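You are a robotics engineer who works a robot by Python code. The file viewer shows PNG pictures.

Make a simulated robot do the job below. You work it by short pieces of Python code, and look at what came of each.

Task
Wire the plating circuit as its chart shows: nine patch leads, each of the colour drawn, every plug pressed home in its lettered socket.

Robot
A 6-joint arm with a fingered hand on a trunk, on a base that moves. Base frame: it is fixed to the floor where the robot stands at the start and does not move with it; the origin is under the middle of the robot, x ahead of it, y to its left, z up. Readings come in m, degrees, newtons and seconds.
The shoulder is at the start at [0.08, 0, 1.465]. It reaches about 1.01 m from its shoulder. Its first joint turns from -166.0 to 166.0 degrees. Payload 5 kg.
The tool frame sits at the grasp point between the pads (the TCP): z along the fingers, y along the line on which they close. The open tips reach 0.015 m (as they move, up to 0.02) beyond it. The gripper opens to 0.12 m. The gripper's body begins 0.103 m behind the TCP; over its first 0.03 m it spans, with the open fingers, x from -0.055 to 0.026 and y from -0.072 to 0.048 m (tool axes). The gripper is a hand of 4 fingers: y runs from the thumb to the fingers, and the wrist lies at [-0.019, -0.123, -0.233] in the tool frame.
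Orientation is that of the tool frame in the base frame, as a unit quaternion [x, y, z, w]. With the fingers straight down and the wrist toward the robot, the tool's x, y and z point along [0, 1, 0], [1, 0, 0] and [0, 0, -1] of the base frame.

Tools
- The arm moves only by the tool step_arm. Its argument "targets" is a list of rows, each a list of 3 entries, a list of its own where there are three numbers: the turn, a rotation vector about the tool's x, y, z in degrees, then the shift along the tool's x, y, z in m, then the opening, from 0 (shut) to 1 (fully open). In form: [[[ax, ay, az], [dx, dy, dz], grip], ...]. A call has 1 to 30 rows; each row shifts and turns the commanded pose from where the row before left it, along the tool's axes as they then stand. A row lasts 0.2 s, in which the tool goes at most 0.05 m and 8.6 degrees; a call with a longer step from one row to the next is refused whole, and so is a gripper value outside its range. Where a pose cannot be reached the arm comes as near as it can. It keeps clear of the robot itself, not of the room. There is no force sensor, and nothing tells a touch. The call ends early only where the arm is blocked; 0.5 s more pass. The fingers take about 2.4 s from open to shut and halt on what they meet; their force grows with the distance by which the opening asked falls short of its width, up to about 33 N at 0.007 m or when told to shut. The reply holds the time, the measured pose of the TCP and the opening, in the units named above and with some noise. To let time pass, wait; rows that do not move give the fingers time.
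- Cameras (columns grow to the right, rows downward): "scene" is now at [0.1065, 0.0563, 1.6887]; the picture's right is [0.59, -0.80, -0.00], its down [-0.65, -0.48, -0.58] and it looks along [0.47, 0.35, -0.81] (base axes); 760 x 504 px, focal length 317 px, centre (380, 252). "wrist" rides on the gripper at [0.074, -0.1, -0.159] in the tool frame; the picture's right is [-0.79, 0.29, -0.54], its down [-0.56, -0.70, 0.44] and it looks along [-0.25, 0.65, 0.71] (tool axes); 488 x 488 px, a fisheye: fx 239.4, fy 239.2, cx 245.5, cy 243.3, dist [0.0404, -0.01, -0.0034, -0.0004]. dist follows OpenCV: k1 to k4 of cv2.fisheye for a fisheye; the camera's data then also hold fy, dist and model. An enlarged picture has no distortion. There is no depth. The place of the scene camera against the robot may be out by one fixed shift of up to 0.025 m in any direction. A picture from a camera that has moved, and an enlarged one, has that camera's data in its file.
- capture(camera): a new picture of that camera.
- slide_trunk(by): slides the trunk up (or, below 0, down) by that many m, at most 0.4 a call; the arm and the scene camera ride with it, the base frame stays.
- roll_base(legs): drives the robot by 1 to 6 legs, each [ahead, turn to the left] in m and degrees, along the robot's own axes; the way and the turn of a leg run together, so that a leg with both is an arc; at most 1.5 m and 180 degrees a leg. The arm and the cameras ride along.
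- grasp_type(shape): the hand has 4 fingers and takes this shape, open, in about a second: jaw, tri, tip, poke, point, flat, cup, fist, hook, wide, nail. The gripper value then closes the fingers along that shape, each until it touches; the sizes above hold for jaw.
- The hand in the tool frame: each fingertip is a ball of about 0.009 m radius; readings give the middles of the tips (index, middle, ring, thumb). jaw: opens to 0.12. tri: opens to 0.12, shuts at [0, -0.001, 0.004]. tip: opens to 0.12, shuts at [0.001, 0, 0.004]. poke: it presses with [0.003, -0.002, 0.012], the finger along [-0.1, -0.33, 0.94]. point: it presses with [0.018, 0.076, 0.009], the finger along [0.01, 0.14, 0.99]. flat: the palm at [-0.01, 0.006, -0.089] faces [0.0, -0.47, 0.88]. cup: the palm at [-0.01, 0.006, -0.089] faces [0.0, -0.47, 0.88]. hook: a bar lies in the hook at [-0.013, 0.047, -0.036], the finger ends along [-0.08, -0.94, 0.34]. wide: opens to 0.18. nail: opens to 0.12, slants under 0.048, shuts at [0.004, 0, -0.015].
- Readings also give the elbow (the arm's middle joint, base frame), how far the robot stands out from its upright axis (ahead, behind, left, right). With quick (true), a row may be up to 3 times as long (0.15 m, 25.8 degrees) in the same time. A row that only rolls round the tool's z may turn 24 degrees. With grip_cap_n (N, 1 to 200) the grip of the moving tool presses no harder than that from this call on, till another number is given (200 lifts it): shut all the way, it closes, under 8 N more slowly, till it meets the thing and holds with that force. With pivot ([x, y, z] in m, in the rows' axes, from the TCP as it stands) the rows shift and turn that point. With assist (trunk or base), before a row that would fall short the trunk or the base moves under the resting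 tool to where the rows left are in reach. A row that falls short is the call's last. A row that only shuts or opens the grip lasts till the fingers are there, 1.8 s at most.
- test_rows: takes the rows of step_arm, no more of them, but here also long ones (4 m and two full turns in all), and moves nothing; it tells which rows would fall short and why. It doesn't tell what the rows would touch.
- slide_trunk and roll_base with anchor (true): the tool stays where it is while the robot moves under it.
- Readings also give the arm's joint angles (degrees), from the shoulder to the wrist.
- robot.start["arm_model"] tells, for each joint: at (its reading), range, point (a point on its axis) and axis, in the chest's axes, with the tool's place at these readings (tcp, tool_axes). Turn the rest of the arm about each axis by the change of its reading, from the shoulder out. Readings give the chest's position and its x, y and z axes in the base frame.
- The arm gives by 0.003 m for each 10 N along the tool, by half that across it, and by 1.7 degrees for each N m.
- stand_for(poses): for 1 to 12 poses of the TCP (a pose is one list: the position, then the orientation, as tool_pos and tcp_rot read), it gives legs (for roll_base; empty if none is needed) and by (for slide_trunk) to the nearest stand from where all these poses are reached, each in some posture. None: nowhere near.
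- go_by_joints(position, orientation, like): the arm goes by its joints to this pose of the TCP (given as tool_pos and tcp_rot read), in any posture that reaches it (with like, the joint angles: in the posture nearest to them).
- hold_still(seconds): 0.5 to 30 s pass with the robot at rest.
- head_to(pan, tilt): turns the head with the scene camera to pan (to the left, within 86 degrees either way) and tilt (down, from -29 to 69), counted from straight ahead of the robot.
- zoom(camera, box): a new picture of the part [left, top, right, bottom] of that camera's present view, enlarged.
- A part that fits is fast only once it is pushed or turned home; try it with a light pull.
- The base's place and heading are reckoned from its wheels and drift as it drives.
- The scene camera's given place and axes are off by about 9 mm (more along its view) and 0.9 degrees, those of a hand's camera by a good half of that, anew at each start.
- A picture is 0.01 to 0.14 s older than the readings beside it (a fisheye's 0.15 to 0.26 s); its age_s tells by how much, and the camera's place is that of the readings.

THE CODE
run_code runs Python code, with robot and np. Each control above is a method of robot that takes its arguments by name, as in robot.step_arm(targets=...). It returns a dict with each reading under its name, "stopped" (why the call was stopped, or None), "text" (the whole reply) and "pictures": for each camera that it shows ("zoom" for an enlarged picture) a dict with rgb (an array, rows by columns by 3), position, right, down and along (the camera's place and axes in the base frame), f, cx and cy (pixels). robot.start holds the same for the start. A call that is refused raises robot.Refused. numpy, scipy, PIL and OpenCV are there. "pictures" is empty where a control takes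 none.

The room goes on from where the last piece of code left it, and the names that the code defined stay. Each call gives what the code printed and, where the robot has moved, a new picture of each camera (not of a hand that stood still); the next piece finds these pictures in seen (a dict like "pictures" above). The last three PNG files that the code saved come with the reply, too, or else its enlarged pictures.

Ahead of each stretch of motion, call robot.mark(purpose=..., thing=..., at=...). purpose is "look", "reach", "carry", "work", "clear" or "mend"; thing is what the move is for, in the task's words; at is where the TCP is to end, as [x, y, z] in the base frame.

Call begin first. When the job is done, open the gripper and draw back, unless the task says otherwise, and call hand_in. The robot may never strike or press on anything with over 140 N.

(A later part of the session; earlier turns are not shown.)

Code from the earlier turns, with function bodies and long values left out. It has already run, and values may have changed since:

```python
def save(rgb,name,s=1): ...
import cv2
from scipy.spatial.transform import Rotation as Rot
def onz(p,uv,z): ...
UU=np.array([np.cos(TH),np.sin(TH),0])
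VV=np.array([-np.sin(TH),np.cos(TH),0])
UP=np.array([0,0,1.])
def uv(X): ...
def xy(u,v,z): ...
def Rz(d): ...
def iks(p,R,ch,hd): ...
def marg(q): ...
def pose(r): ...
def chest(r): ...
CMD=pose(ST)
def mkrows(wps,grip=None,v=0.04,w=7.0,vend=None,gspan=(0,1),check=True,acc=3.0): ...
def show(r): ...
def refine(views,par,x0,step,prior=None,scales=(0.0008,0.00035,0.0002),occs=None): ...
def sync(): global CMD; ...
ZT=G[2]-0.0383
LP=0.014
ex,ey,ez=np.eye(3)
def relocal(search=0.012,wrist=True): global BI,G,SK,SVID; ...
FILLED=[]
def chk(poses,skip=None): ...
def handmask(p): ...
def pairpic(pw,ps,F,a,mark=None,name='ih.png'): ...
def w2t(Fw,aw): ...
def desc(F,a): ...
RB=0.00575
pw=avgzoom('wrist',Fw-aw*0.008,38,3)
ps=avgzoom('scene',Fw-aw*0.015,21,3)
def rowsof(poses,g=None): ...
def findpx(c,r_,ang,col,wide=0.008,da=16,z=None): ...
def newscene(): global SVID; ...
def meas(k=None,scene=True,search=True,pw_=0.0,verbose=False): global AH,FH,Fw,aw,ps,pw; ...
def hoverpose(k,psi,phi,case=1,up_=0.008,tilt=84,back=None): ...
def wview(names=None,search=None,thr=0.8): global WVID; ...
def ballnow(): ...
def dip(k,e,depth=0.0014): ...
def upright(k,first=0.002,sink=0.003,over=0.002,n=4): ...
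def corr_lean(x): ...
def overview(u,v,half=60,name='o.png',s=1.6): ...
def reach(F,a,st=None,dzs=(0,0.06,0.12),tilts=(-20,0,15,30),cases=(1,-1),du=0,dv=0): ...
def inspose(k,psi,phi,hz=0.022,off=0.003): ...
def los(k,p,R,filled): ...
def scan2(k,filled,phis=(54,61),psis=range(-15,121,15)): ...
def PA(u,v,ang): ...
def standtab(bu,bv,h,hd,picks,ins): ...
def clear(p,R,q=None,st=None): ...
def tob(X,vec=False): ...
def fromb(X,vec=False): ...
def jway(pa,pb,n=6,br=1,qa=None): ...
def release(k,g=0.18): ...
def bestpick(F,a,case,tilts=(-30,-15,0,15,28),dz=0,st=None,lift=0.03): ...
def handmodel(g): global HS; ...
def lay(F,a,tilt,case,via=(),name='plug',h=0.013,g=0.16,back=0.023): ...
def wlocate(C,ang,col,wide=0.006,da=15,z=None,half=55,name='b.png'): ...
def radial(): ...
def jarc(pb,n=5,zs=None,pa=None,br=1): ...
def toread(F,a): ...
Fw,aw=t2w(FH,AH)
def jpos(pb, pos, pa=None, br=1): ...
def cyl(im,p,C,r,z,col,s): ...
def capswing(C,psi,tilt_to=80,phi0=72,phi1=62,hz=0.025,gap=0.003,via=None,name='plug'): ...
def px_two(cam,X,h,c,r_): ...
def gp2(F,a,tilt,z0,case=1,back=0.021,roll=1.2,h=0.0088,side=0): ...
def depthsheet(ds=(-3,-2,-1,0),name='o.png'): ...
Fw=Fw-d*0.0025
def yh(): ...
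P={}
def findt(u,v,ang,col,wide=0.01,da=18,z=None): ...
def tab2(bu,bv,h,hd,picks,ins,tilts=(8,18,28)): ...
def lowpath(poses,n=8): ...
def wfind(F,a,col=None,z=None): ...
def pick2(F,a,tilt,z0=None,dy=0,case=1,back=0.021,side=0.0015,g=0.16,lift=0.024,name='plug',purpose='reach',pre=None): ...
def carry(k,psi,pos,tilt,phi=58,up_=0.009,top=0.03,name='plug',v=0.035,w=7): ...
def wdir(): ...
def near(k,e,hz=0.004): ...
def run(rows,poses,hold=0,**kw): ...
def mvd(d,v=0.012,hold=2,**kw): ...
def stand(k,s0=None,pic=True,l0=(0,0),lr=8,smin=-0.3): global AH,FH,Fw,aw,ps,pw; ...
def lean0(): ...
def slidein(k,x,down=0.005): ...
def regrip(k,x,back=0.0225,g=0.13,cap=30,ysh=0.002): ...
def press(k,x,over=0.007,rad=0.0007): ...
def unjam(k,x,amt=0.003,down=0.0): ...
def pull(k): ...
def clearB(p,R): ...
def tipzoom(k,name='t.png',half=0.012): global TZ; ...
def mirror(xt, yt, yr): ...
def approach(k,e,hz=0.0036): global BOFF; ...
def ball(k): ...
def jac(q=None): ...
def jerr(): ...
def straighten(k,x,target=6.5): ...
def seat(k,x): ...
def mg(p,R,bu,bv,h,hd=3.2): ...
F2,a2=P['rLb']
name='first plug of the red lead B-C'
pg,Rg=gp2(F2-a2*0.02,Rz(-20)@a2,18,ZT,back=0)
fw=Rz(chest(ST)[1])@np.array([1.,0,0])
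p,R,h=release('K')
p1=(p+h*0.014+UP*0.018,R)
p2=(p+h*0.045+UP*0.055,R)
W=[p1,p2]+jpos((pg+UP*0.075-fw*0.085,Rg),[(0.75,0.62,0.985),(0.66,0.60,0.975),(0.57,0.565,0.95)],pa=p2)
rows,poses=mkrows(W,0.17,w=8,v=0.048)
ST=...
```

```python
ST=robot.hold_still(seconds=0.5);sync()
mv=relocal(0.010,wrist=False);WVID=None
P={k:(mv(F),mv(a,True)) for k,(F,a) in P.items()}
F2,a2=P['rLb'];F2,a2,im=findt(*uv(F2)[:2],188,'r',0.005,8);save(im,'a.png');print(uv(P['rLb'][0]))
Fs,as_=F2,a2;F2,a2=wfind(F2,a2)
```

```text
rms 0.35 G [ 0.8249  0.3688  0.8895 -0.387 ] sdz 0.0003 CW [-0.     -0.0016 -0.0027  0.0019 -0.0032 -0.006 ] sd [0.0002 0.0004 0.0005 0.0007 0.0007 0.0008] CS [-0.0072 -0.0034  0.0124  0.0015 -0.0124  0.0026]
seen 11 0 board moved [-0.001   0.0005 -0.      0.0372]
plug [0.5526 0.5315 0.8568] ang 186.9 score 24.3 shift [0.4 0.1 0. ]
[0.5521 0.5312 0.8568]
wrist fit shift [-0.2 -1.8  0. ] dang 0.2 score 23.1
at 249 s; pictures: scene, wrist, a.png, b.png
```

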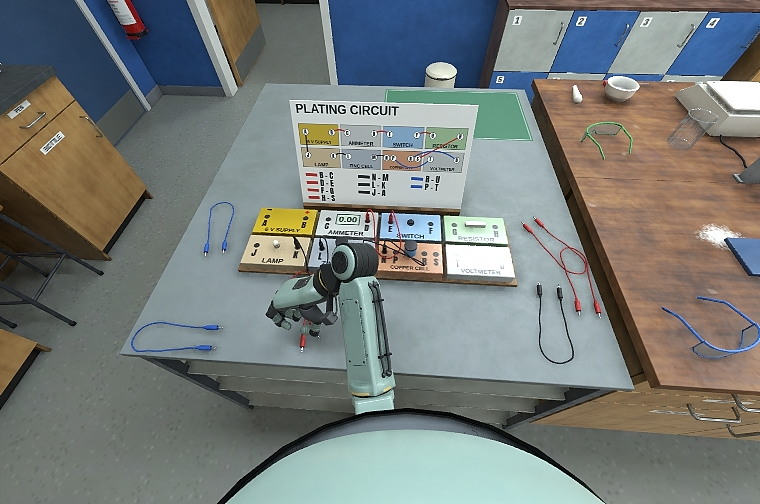

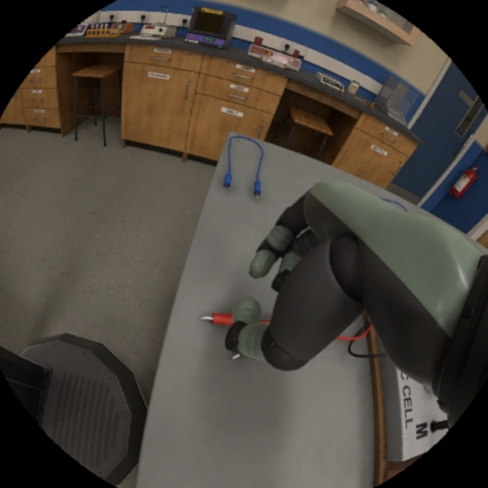

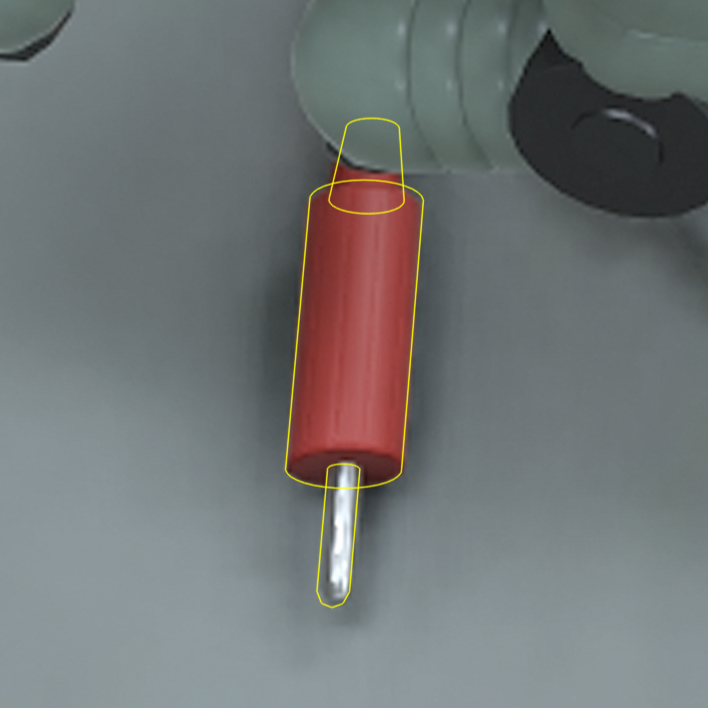

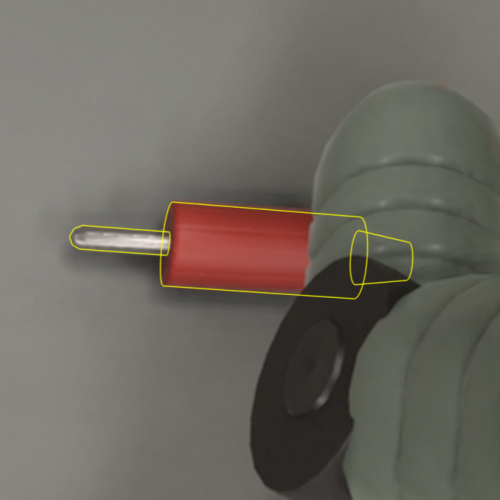

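```python
def carry(k,psi,pos,tilt,phi=58,up_=0.008,top=0.03,name='plug',v=0.035,w=7):
    ph,Rh=hoverpose(k,psi,phi,tilt=tilt,up_=up_)
    rows,poses=mkrows(jpos((ph+UP*top,Rh),pos)+[(ph,Rh)],v=v,w=w);lowpath(poses)
    if chk(poses)<0:raise Exception('obstacle')
    robot.mark(purpose='carry',thing=name+' to socket '+k,at=ph.tolist());run(rows,poses,hold=2);newscene()
FH,AH=pick2((Fs+F2)/2,a2,20,dy=-19,g=0.17,back=0.0205,side=0.001,name=name)
carry('C',45,[(0.61,0.53,0.925),(0.70,0.52,0.97),(0.82,0.51,0.985)],73,phi=57,top=0.04,name=name);e=meas('C')
```

```text
plan: rows 7 margin 7 jump 0 min|j6| 101 clear [ 0.     0.304 -0.002] qend [  -9.    2.    0.  103.   43. -101.  -49.]
nearest obstacle zinc 149
t 250.8 stop None tcp [0.5723 0.5345 0.8446] err mm [ 1.2 -0.9  1.7] deg [ 0.21 -0.08  0.19] w 0.0224 tips [0.0048, 0.0206, -0.0151] [0.0031, -0.0212, -0.0173]
tips above surface [ 9.7 10.6] mid-plug [1.2 0.4 4.4]
t 252.3 stop None tcp [0.5715 0.5359 0.8445] err mm [0.4 0.5 1.6] deg [ 0.21 -0.08  0.19] w 0.0071 tips [0.0045, 0.01, -0.0154] [0.0027, -0.0161, -0.0163]
t 253.3 stop None tcp [0.5732 0.5356 0.8666] err mm [ 2.1  0.2 -0.3] deg [ 0.21 -0.19  0.19] w 0.0057 tips [0.0052, 0.0109, -0.0137] [0.0029, -0.0154, -0.0167]
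tip gap 26.6
plan: rows 18 margin 10 jump 1 min|j6| 47 clear [0.024 0.031 0.022] qend [-24.  23.   0.  77. -39. -47. -25.]
(0.58 0.54 -0.013) (0.59 0.53 0.009) (0.62 0.53 0.041) (0.67 0.52 0.068) (0.74 0.52 0.085) (0.80 0.51 0.090) (0.87 0.51 0.085) (0.94 0.51 0.074) (0.95 0.51 0.037)
nearest obstacle L 35
t 257.4 stop None tcp [0.9489 0.5129 0.9273] err mm [-3.  -0.2  1.3] deg [ 0.02  0.34 -0.01] w 0.0039 tips [0.005, 0.0108, -0.0138] [0.0029, -0.0154, -0.0167]
S93 9 [ 0.  -0.2  0. ] [-0.01 -0.01  0.  ]
W94 A0.96 B0.93 F0.92 res 0.03 [0.  0.1 0.3] [-0.05 -0.    0.07]
in hand F [18.3 -2.   2.7] tilt 57.4 yaw 1.2 tip [30.1 -1.7 10.3] grip back 21.8 off [-4.  -0.2  6.3]
ball-socket mm [ 6.8 -5.6  7.5] axis [ 0.005  0.023 -1.   ] lean 1.4
at 257 s; pictures: scene, wrist, ih.png
```

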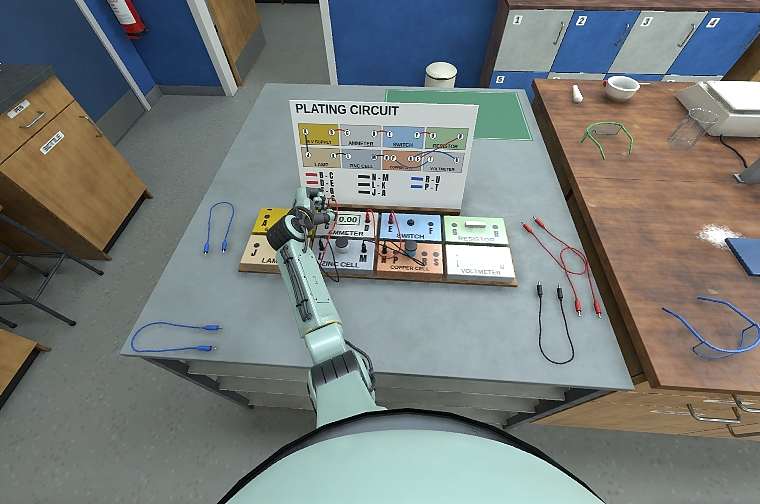

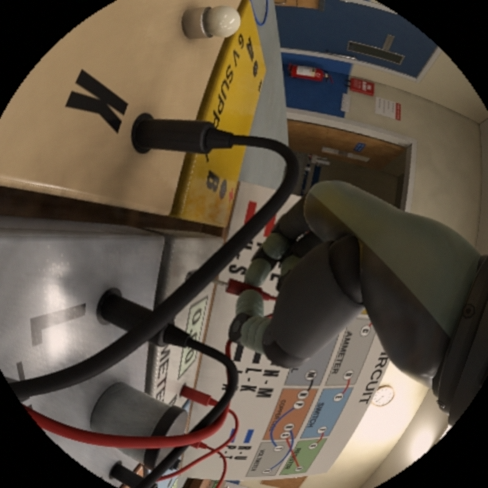

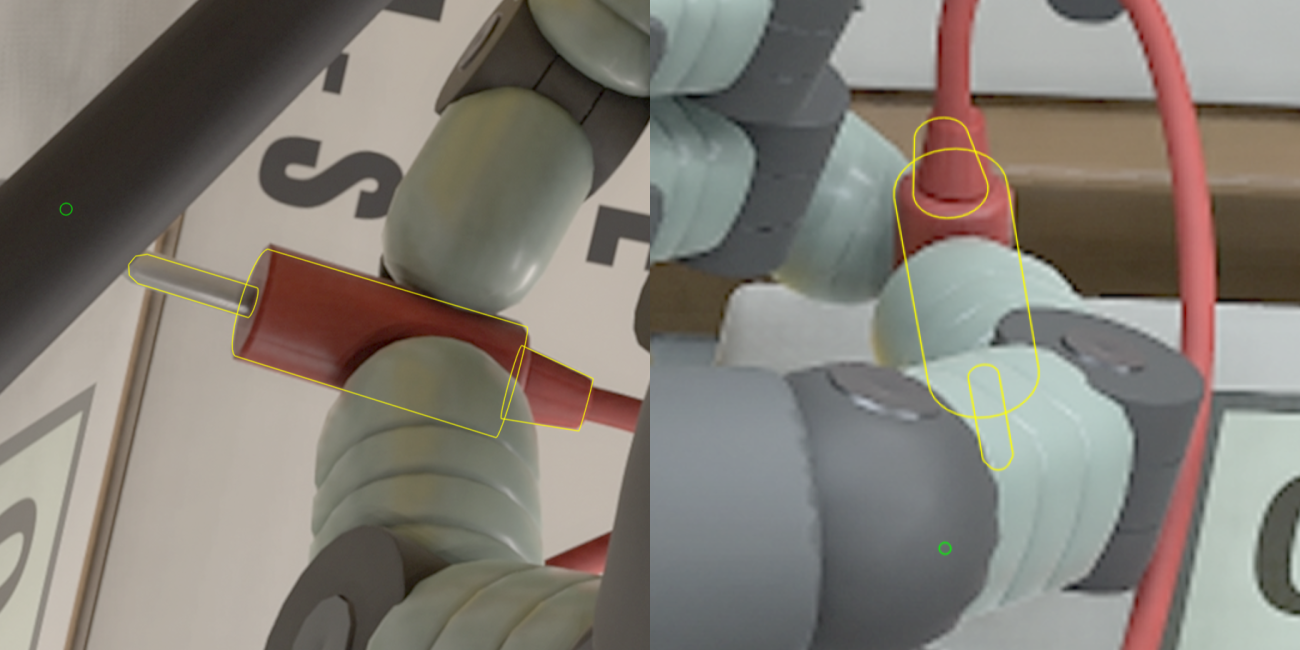

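```python
def refit(k,tilts=(72,80,88),scene=True):
    global FH,AH,Fw,aw
    T=np.array(ST['fingertips']);mid=(T[0]+T[3])/2;d=Fw-pw['position'];d/=np.linalg.norm(d);n=np.cross(aw,d);n/=np.linalg.norm(n);m=np.cross(d,n);a0=aw.copy();F0=Fw.copy()
    V=[pw,ps] if scene else [pw];occ=[None,handmask(ps)] if scene else [None];res=[]
    def par(x):
        a=m*np.sign(m@a0)*np.cos(np.radians(x[4]))+d*np.sin(np.radians(x[4]))+n*np.radians(x[3]);a/=np.linalg.norm(a);return F0+(m*x[0]+n*x[1]+d*x[2])/1000,a
    for t in tilts:
        for dd in (-6,-3,0,3):
            x,s=refine(V,par,[0,0,dd,0,t],[.5,.5,1,1,2],None,(0.0004,0.0002,0.00012),occ);F,a=w2t(*par(x));c=F+a*((mid-F)@a)-mid
            res.append((s-0.5*((np.hypot(c[0],c[2])-0.0052)/0.001)**2*0.5-0.5*((c[1]+0.001)/0.001)**2*0.5,s,x,F,a))
    res.sort(key=lambda r:-r[0])
    for r in res[:5]:print('  %.1f %.1f'%r[:2],r[2].round(1),'tilt %.1f yaw %.1f'%(np.degrees(np.arctan2(r[4][0],r[4][2])),np.degrees(r[4][1])),(r[3]*1000).round(1))
    Fw,aw=par(res[0][2]);FH,AH=w2t(Fw,aw);desc(FH,AH);pairpic(pw,ps,Fw,aw,SK[k]);e=Fw+aw*(LP-0.0017)-SK[k];print('ball-socket mm',(uv(e)*1000).round(1),'lean %.1f'%np.degrees(np.arccos(-aw[2])));return e
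e=refit('C',(-8,-16,-24))
scan2('C',FILLED,phis=(54,57),psis=(45,48,51,54))
```

```text
48.7 48.8 [ 0.2 -0.1 -9.6 -0.2 -9.6] tilt 76.4 yaw -9.5 [21.2 -6.8 -5.1]
  48.3 48.8 [ 0.1 -0.1 -8.2 -0.1 -8. ] tilt 75.0 yaw -8.7 [20.8 -6.  -4. ]
  48.3 48.8 [ 0.1 -0.1 -8.2 -0.1 -8. ] tilt 75.0 yaw -8.7 [20.8 -6.  -4. ]
  48.3 48.7 [ 0.1 -0.1 -8.2 -0.1 -8. ] tilt 74.9 yaw -8.7 [20.8 -6.  -4. ]
  48.1 48.3 [ 0.2 -0.1 -8.7 -0.2 -8. ] tilt 75.0 yaw -8.7 [21.  -6.3 -4.4]
in hand F [21.2 -6.8 -5.1] tilt 76.4 yaw -9.5 tip [34.7 -9.1 -1.9] grip back 19.7 off [-1.6 -1.2  5.6]
ball-socket mm [-6.7 -2.  10.3] lean 21.8
C 54 45:[L 19 b12 c35 L23] 48:[L 18 b12 c37 L17] 51:[L 18 b12 c38 L11] 54:[L 18 b12 c40 L6]
C 57 45:[L 17 b12 c36 L23] 48:[L 16 b12 c37 L17] 51:[L 15 b12 c38 L11] 54:[L 15 b12 c40 L6]
at 257 s; pictures: ih.png
```

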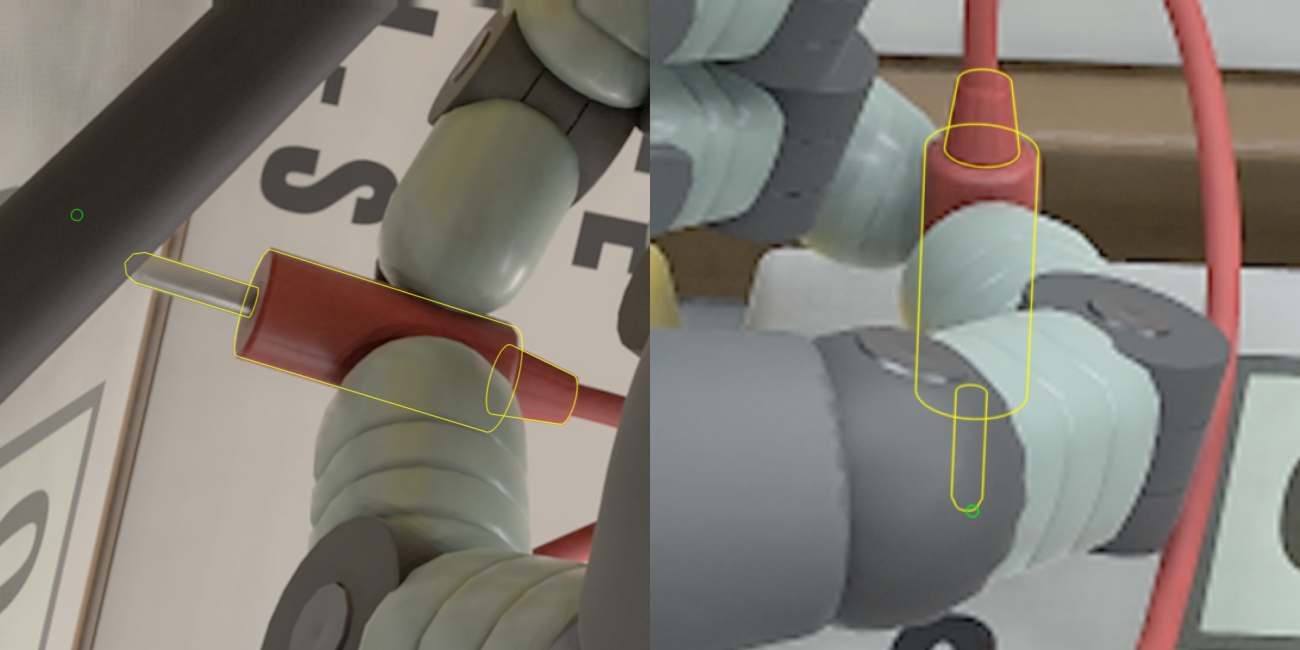

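```python
def approach(k,e,hz=0.0045,dpsi=0,dphi=0):
    global BOFF
    robot.mark(purpose='work',thing='plug into socket '+k,at=(pose(ST)[0]-e-UP*0.013).tolist())
    p_,R_=CMD;b=FH+AH*(LP-0.0017);R2=Rz(dpsi)@R_@Rot.from_rotvec(-ey*np.radians(dphi)).as_matrix();err=pose(ST)[0]-p_
    p2=p_+R_@b-R2@b-e+UP*hz+err*[.4,.4,0.3];n=max(2,int(np.ceil(abs(dpsi)/3)),int(np.ceil(np.linalg.norm(e[:2])/0.005)))
    poses=[(p_+(p2-p_)*np.array([min(1,s*1.3),min(1,s*1.3),s]),Rot.from_rotvec(Rot.from_matrix(R2@R_.T).as_rotvec()*min(1,s*1.3)).as_matrix()@R_) for s in np.linspace(0,1,n+1)[1:]]
    B0=ballnow();chk(poses);run(rowsof(poses),poses,hold=2);BOFF=SK[k]+e-B0
    e=ball(k);wview();dh,e1=tipzoom(k,half=0.009);print('by readings: far %.1f right %.1f height %.1f'%(e@dh*1000,e@e1*1000,e[2]*1000));return e
def ball(k): return ballnow()+BOFF-SK[k]
e=approach('C',e+wdir()*0.001,dpsi=6);e_=meas('C',search=False)
```

```text
nearest obstacle L 34
t 258.3 stop None tcp [0.9544 0.5157 0.922 ] err mm [-2.7 -1.7  1.3] deg [-0.21 -0.06  0.24] w 0.0039 tips [0.005, 0.0108, -0.0138] [0.0029, -0.0154, -0.0167]
W95 A0.94 B0.83 res 0.00 [-0.1  0.3  0.4] [-0.07 -0.03 -0.08]
tipzoom: far [ 0.99 -0.14 -0.  ] right [-0.14 -0.99  0.  ] elev 17.0
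by readings: far -0.5 right 1.7 height 4.8
W96 A0.94 B0.83 res 0.00 [-0.1  0.3  0.4] [-0.07 -0.02 -0.08]
in hand F [21.1 -7.  -5.2] tilt 76.3 yaw -9.3 tip [34.5 -9.3 -1.9] grip back 19.5 off [-1.6 -1.5  5.5]
ball-socket mm [-2.7 -1.   5.7] axis [-0.355  0.08  -0.931] lean 21.4
at 258 s; pictures: scene, wrist, t.png, ih.png
```

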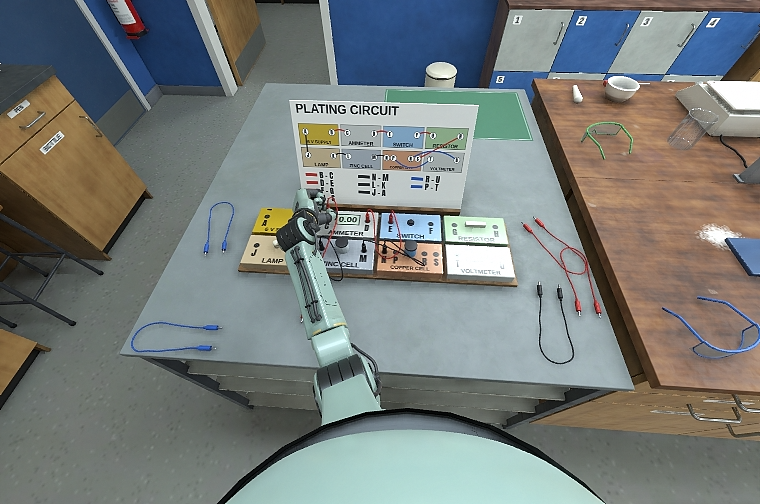

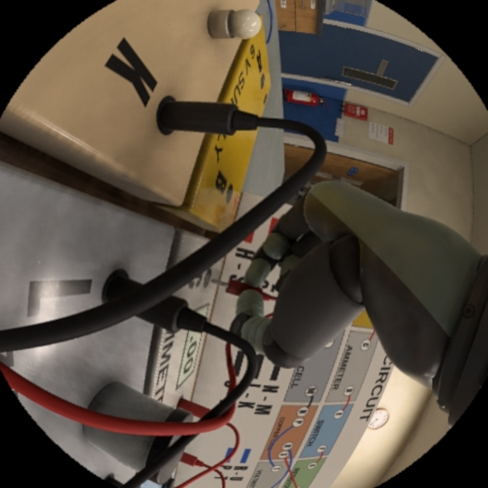

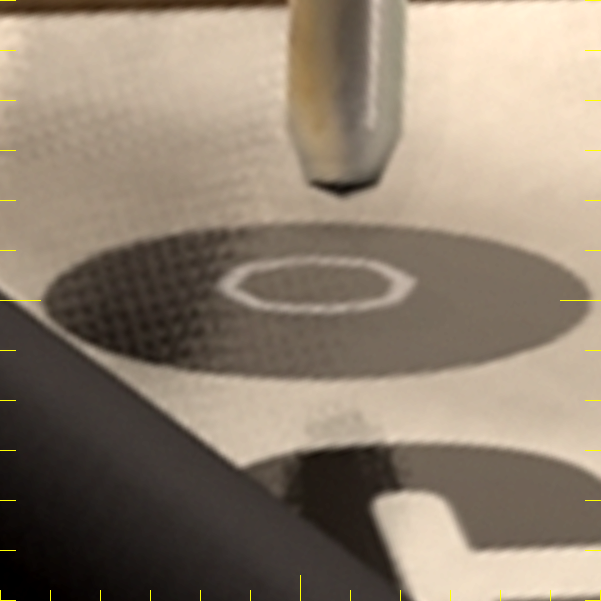

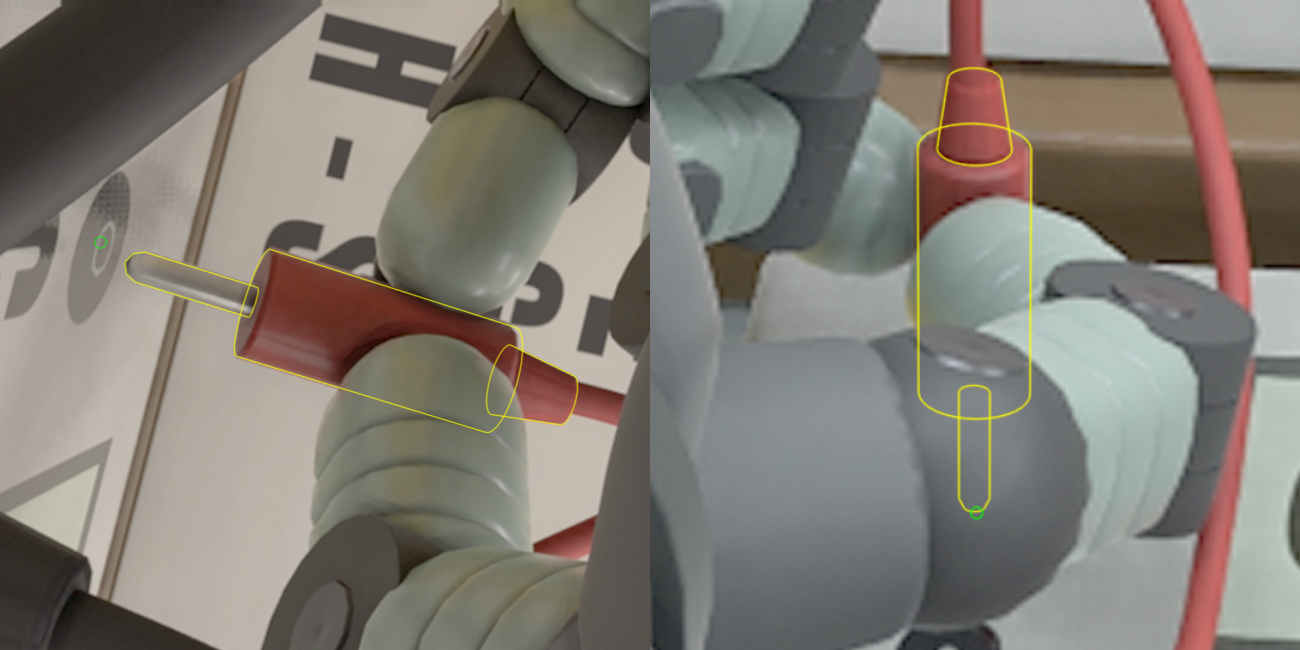

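```python
def dipin(k,T,depth=0.0012,c=(0,0)):
    mvd(-T-UP*depth+xy(c[0]/1000,c[1]/1000,0),v=0.003);wview();return tipzoom(k,half=0.009)
dh,e1=dipin('C',xy(-0.0007,-0.0003,0.005))
```

```text
t 259.8 stop None tcp [0.9555 0.5164 0.9149] err mm [-2.2 -1.3  0.4] deg [-0.21 -0.06  0.24] w 0.0036 tips [0.005, 0.0108, -0.0138] [0.0021, -0.0147, -0.0173]
   asked [ 0.7  0.3 -6.2] went [ 1.2  0.7 -7.1]
W97 A0.92 res 0.00 [-0.7 -0.8 -0.5] [ 0.15 -0.08 -0.08]
tipzoom: far [ 0.99 -0.14 -0.  ] right [-0.14 -0.99  0.  ] elev 15.1
at 260 s; pictures: scene, wrist, t.png
```

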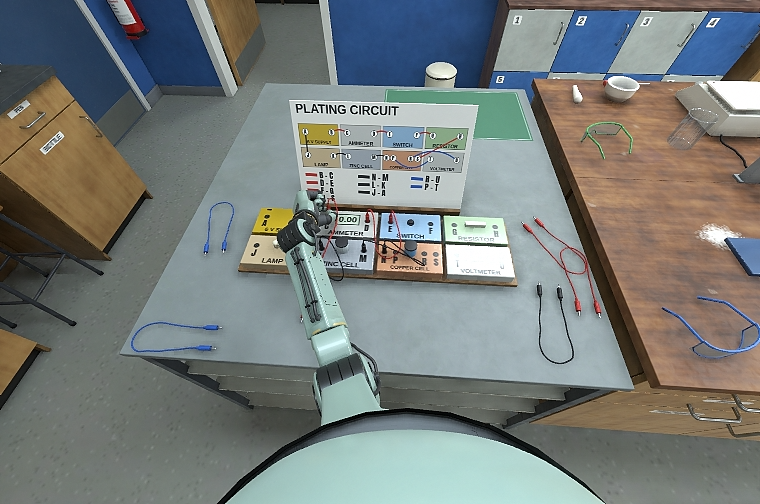

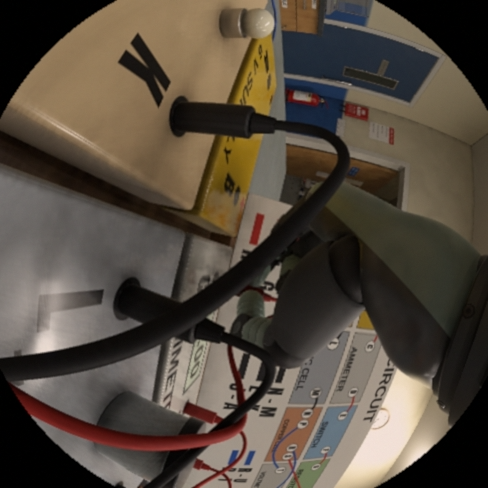

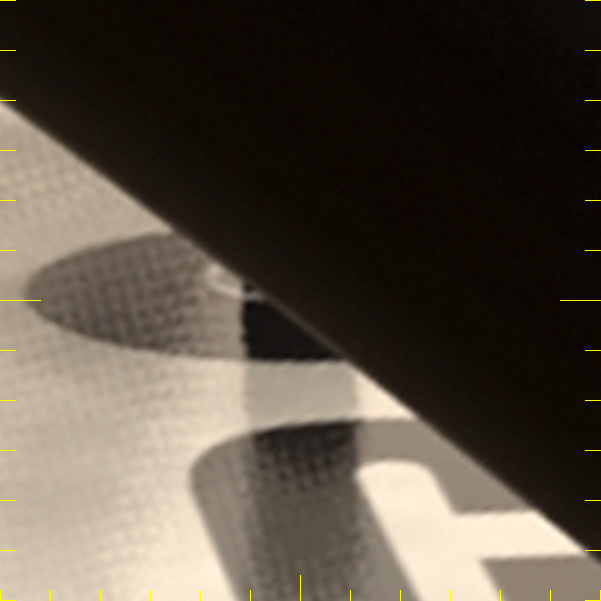

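```python
a_=pose(ST)[1]@AH;x=np.array([11.0,np.degrees(np.arctan2(-a_@UU,-a_[2])),np.degrees(np.arctan2(-a_@VV,-a_[2])),0,0]);print(x)
def corr_lean(x):
    T=np.array(ST['fingertips']);b=(FH-(T[0]+T[3])/2)@AH;L=b+x[0]/1000+0.002
    a=UP+np.tan(np.radians(x[1]))*UU+np.tan(np.radians(x[2]))*VV;a/=np.linalg.norm(a);a[2]=0
    return -a*L-(UU*x[3]+VV*x[4])/1000
x=straighten('C',x,target=7.5)
```

```text
[11.     20.6608 -5.0325  0.      0.    ]
shift [-11.6   2.7  -0. ] down 4.3
nearest obstacle L 21
t 261.1 stop None tcp [0.9445 0.5197 0.9134] err mm [-1.7 -0.7  1.1] deg [-0.21 -0.06  0.24] w 0.0016 tips [0.0054, 0.009, -0.0142] [0.0015, -0.014, -0.0161]
W98 A0.95 res 0.00 [-0.  -0.1 -0. ] [ 0.02 -0.01 -0.01]
in hand F [15.6 -3.7  1. ] tilt 55.9 yaw -0.9 tip [27.2 -3.9  8.9] grip back 19.2 off [-3.7 -0.9  5.4]
pin showing 9.9 mm, top leans fwd -0.4 left 1.2 deg [ 0.2 -0.3] score 42.3
at 261 s; pictures: scene, wrist, ih.png
```

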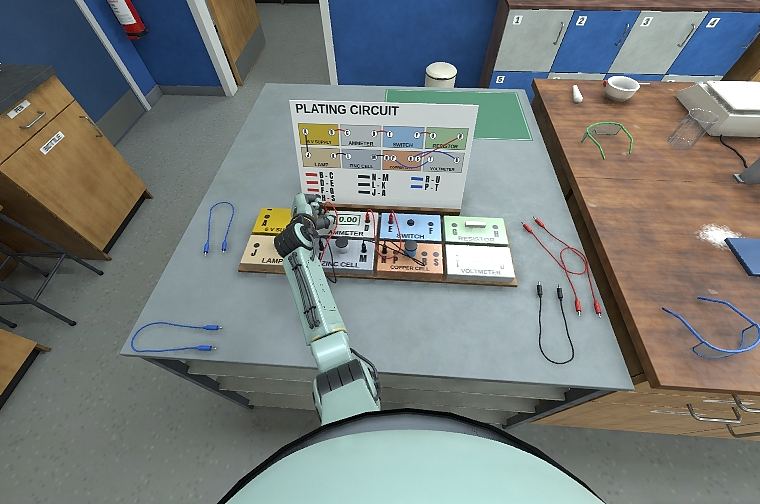

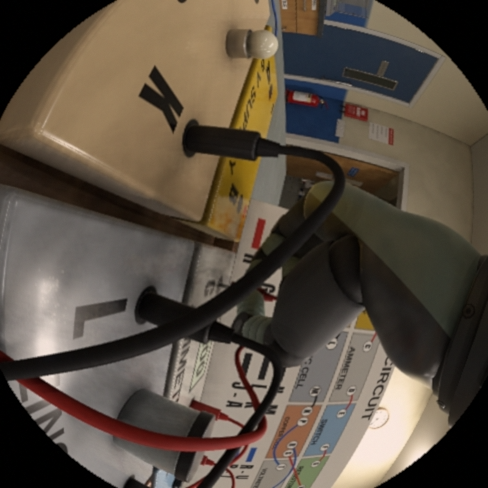

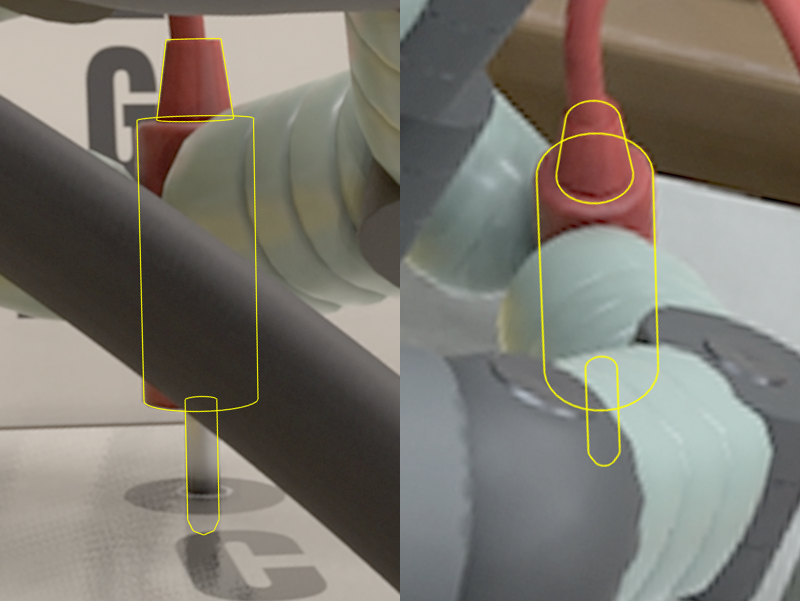

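```python
x=slidein('C',x,0.004)
if x[0]<9.5 and np.hypot(x[1],x[2])<5:x=seat('C',x)
```

```text
t 262.0 stop None tcp [0.9451 0.5203 0.91  ] err mm [-1.1  0.2  1.7] deg [-0.09  0.01  0.17] w 0.0017 tips [0.0054, 0.009, -0.0142] [0.0015, -0.014, -0.0161]
W99 A0.95 res 0.00 [ 0.3  0.  -0. ] [0.   0.05 0.03]
in hand F [15.6 -3.9  0.9] tilt 55.7 yaw -1.5 tip [27.2 -4.3  8.8] grip back 19.1 off [-3.6 -0.9  5.3]
pin showing 6.8 mm, top leans fwd -0.2 left 1.8 deg [-0.3 -0.6] score 45.3
t 265.0 stop None tcp [0.9497 0.5136 0.9126] err mm [-0.  -0.7 -1.3] deg [-0.09  0.01  0.17] w 0.0064 tips [0.0059, 0.0109, -0.0158] [0.0033, -0.0128, -0.0174]
   asked [ 3.5 -5.8  5.6] went [ 4.6 -6.7  2.6]
W100 A0.95 res 0.00 [ 0.2 -0.1 -0.1] [0.03 0.03 0.02]
in hand F [22.5 -1.4 -2.5] tilt 57.8 yaw -1.1 tip [34.4 -1.7  4.9] grip back 22.7 off [-1.3 -0.   2. ]
pin showing 6.8 mm, top leans fwd 1.1 left 0.3 deg [ 0.1 -0.8] score 37.4
t 266.3 stop None tcp [0.948  0.5151 0.9069] err mm [-0.4  0.3  6.8] deg [-0.3   0.01  0.54] w 0.0066 tips [0.0053, 0.0104, -0.0151] [0.0019, -0.0116, -0.0182]
W101 A0.94 res 0.00 [-0.2 -0.2 -0.1] [ 0.04 -0.03 -0.03]
in hand F [21.8 -2.6 -2.8] tilt 58.3 yaw -4.6 tip [33.7 -3.7  4.5] grip back 22.8 off [-1.2 -0.1  1.9]
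pin showing -0.4 mm, top leans fwd 3.7 left 2.4 deg [-0.4 -0. ] score 39.5
at 266 s; pictures: scene, wrist, ih.png
```

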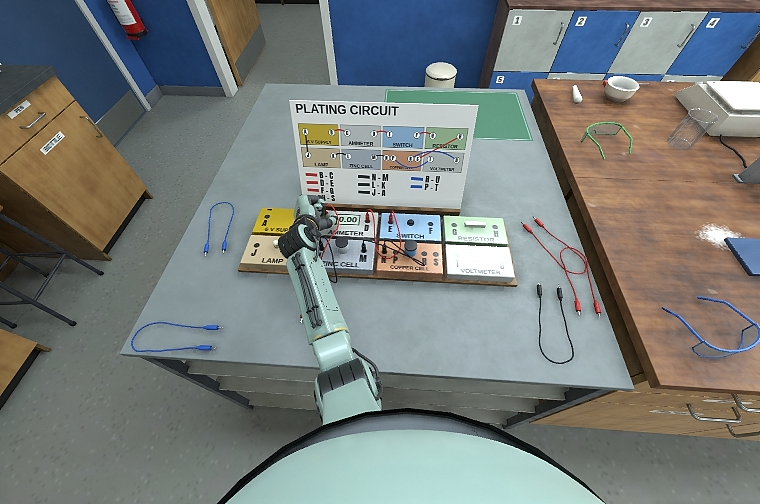

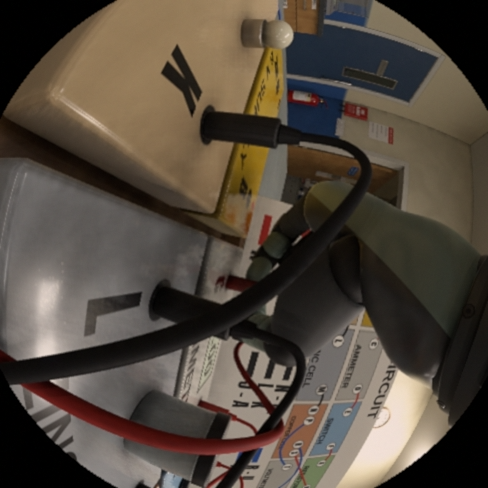

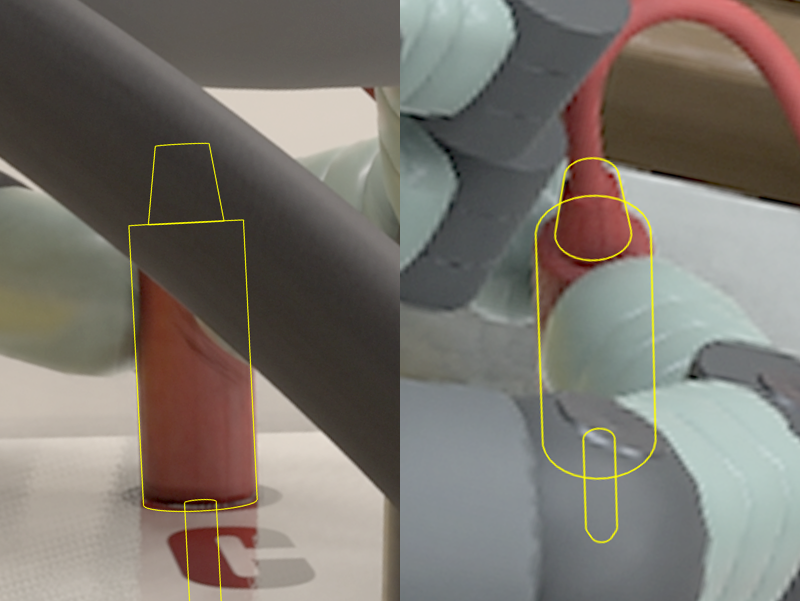

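```python
x=pull('C');q=overview(0.66,0.55,42,s=1.1)
```

```text
t 268.6 stop None tcp [0.9463 0.5141 0.9113] err mm [-1.9 -0.8 -0.6] deg [-0.03  0.13 -0.02] w 0.0055 tips [0.0053, 0.0122, -0.0146] [0.003, -0.0152, -0.0156]
hand rose 4.4
W102 A0.94 res 0.00 [-0.2  0.   0. ] [-0.01 -0.03 -0.02]
in hand F [24.8 -0.8  0.5] tilt 57.9 yaw 2.4 tip [36.6 -0.2  7.9] grip back 25.7 off [-1.2 -0.4  1.9]
pin showing 0.2 mm, top leans fwd -0.6 left -2.5 deg [ 0.  -0.1] score 31.6
C holds
at 269 s; pictures: scene, wrist, ih.png, o.png
```

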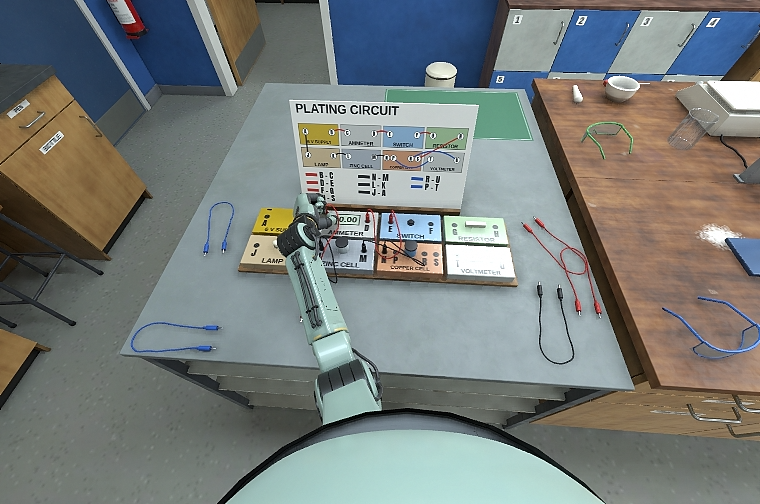

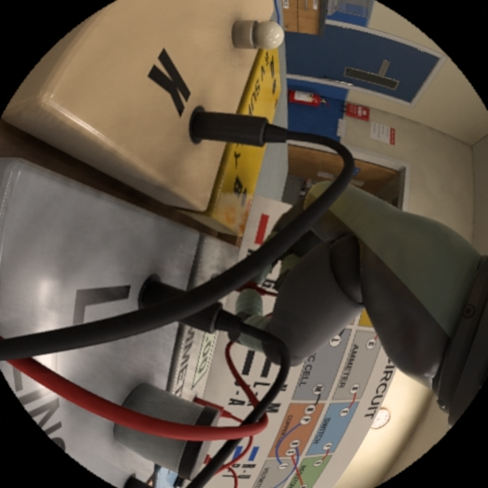

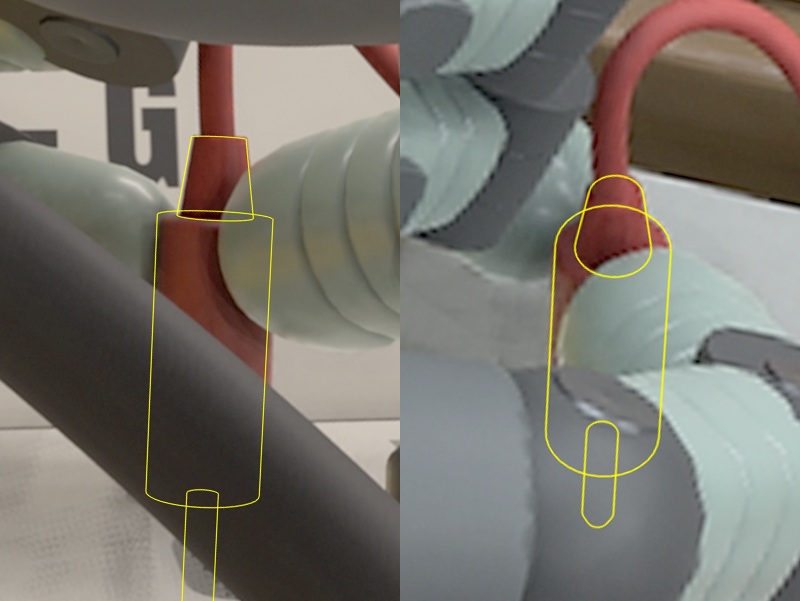

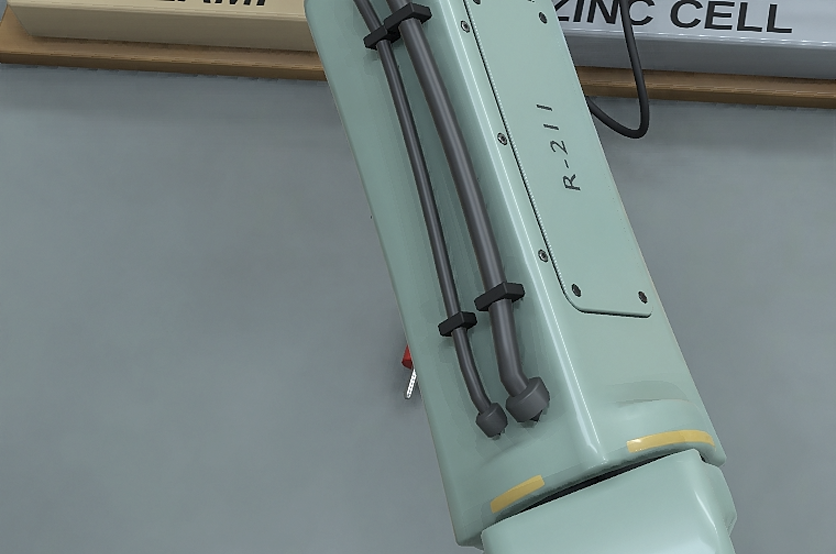

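```python
A_=onz(q,(414/1.1,364/1.1),ZT+RB);B_=onz(q,(407/1.1,398/1.1),ZT+RB);a2=(B_-A_)/np.linalg.norm(B_-A_);F2=B_-a2*LP;ang=np.degrees(np.arctan2(a2@VV,a2@UU));print(uv(F2),ang)
name='second plug of the red lead B-C'
def leave(k,pg,Rg,pos,top=0.07,end=0.04,g=0.16,name='plug',purpose='reach',back=0.04,up=0.06):
    global WVID
    p,R,h=release(k);handmodel(0.18)
    p1=(p+h*0.012+UP*0.02,R);p2=(p+h*back+UP*up,R)
    W=[p1,p2]+jpos((pg+UP*top,Rg),pos,pa=p2)+([(pg+UP*end,Rg)] if end<top else [])
    rows,poses=mkrows(W,g,w=8,v=0.048);lowpath(poses)
    if chk(poses,k)<0:raise Exception('obstacle')
    robot.mark(purpose=purpose,thing=name,at=pg.tolist());run(rows,poses,hold=2);sync();handmodel(g);WVID=None;newscene()
pg,Rg=gp2(F2-a2*0.021,Rz(-6)@a2,20,ZT,back=0)
leave('C',pg,Rg,[(0.83,0.55,0.995),(0.73,0.555,0.975)],end=0.035,name=name)
F2,a2=wlocate(F2-a2*0.014,ang,'r',0.005,14,half=45);save(cv2.resize(cv2.imread('b.png')[...,::-1],(500,500)),'b.png')
q=overview(0.80,0.53,40,s=1.2)
```

```text
[0.6292 0.5481 0.8568] -179.3045929610897
t 270.5 stop None tcp [0.9472 0.515  0.9111] err mm [-1.   0.1 -0.8] deg [-0.03  0.13 -0.02] w 0.0224 tips [0.0038, 0.0196, -0.0146] [0.0031, -0.0213, -0.0158]
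plan: rows 16 margin 5 jump 1 min|j6| 42 clear [0.017 0.034 0.017] qend [  -9.   16.    0.   91.   44. -106.  -52.]
(0.94 0.52 0.023) (0.92 0.54 0.072) (0.87 0.55 0.092) (0.82 0.55 0.099) (0.77 0.55 0.092) (0.71 0.55 0.074) (0.67 0.55 0.045) (0.65 0.55 0.003)
nearest obstacle L 23
t 274.2 stop None tcp [0.6471 0.5486 0.8773] err mm [-1.  -0.8 -1.1] deg [-0.11  0.    0.06] w 0.0202 tips [0.0042, 0.0186, -0.0142] [0.0035, -0.02, -0.0156]
S103 10 [ 0.  -0.2 -0. ] [-0.01 -0.01  0.  ]
Traceback (most recent call last):
  File "code162", line 14, in <module>
    F2,a2=wlocate(F2-a2*0.014,ang,'r',0.005,14,half=45);save(cv2.resize(cv2.imread('b.png')[...,::-1],(500,500)),'b.png')
          ~~~~~~~^^^^^^^^^^^^^^^^^^^^^^^^^^^^^^^^^^^^^^
  File "code80", line 3, in wlocate
    p=avgzoom('wrist',C,half,1);F,a,an,s=locate(p,C,ang,col,z,wide,da);print('plug',uv(F),'ang %.1f score %.1f'%(an,s),'shift',(uv(F-a*LB/2-C)*1000).round(1));save(crop(p,F,a),name);return F,a
                                         ~~~~~~^^^^^^^^^^^^^^^^^^^^^^^
  File "code60", line 15, in locate
    x,s=max([refine([p],par,x,[1,1,2]) for s,x in cand[:3]],key=lambda t:t[1])
        ~~~^^^^^^^^^^^^^^^^^^^^^^^^^^^^^^^^^^^^^^^^^^^^^^^^^^^^^^^^^^^^^^^^^^^
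ValueError: max() iterable argument is empty
at 274 s; pictures: scene, wrist, 2775_zoom.png, 2776_zoom.png, 2778_zoom.png
```

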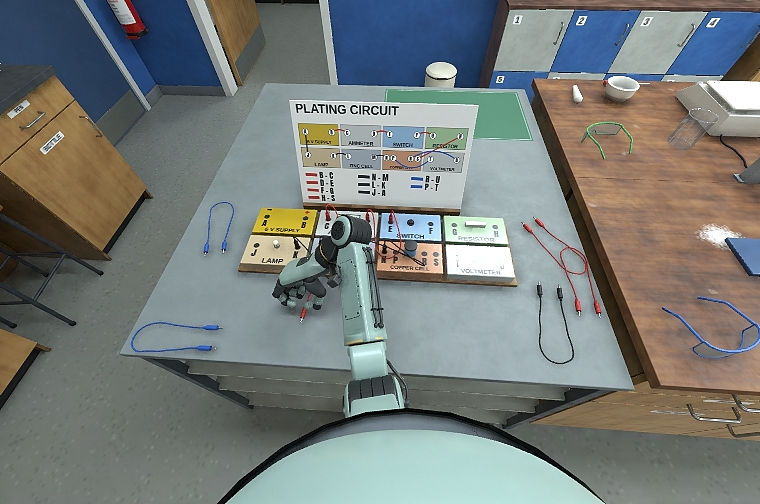

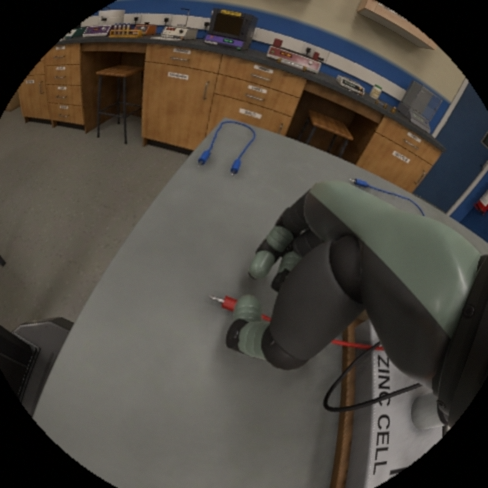

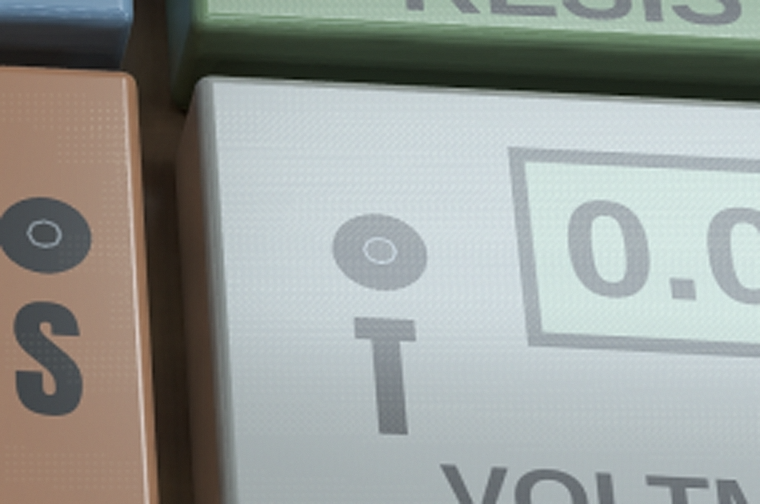

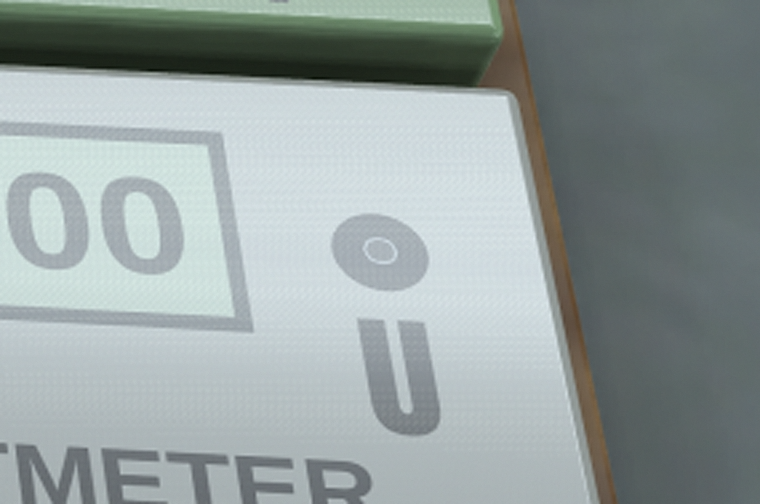

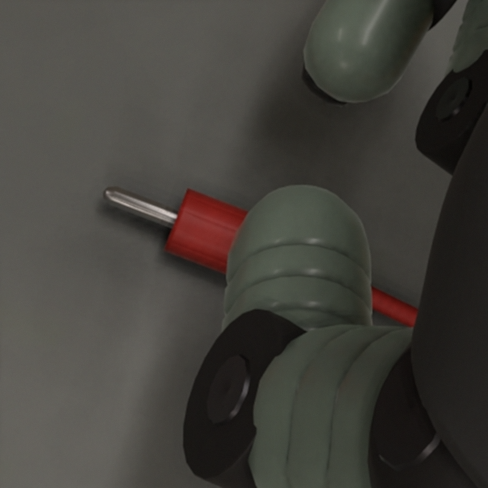

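```python
Fs,as_,im=findt(*uv(F2)[:2],180,'r',0.005,14);F2,a2=wfind(Fs,as_)
save(np.hstack([cv2.resize(im,(500,500)),cv2.imread('b.png')[...,::-1]]),'b.png')
for ps_ in (25,30,35,40,45,50):print(ps_,mg(*inspose('B',ps_,57),0.174,0.302,1.4045),end=' ')
print();scan2('B',FILLED,phis=(57,),psis=(20,25,30,35,40,45,50))
```

```text
plug [0.6285 0.5471 0.8568] ang 174.9 score 22.9 shift [-0.8 -2.3  0. ]
wrist fit shift [ 1.7 -1.4  0. ] dang 4.8 score 22.0
25 36[J2 43 J4 38] 30 45[J2 38 J4 47] 35 51[J2 35 J4 53] 40 48[J2 32 J4 59] 45 45[J2 29 J4 63] 50 43[J2 27 J4 67] 
B 57 20:[K 28 b11 c13 L16] 25:[K 23 b11 c16 L5] 30:[K 20 b11 c20 L0] 35:[K 18 b11 c25 L0] 40:[K 17 b11 c27 L11] 45:[K 17 b11 c30 L22] 50:[K 16 b11 c33 L13]
at 274 s; pictures: b.png
```

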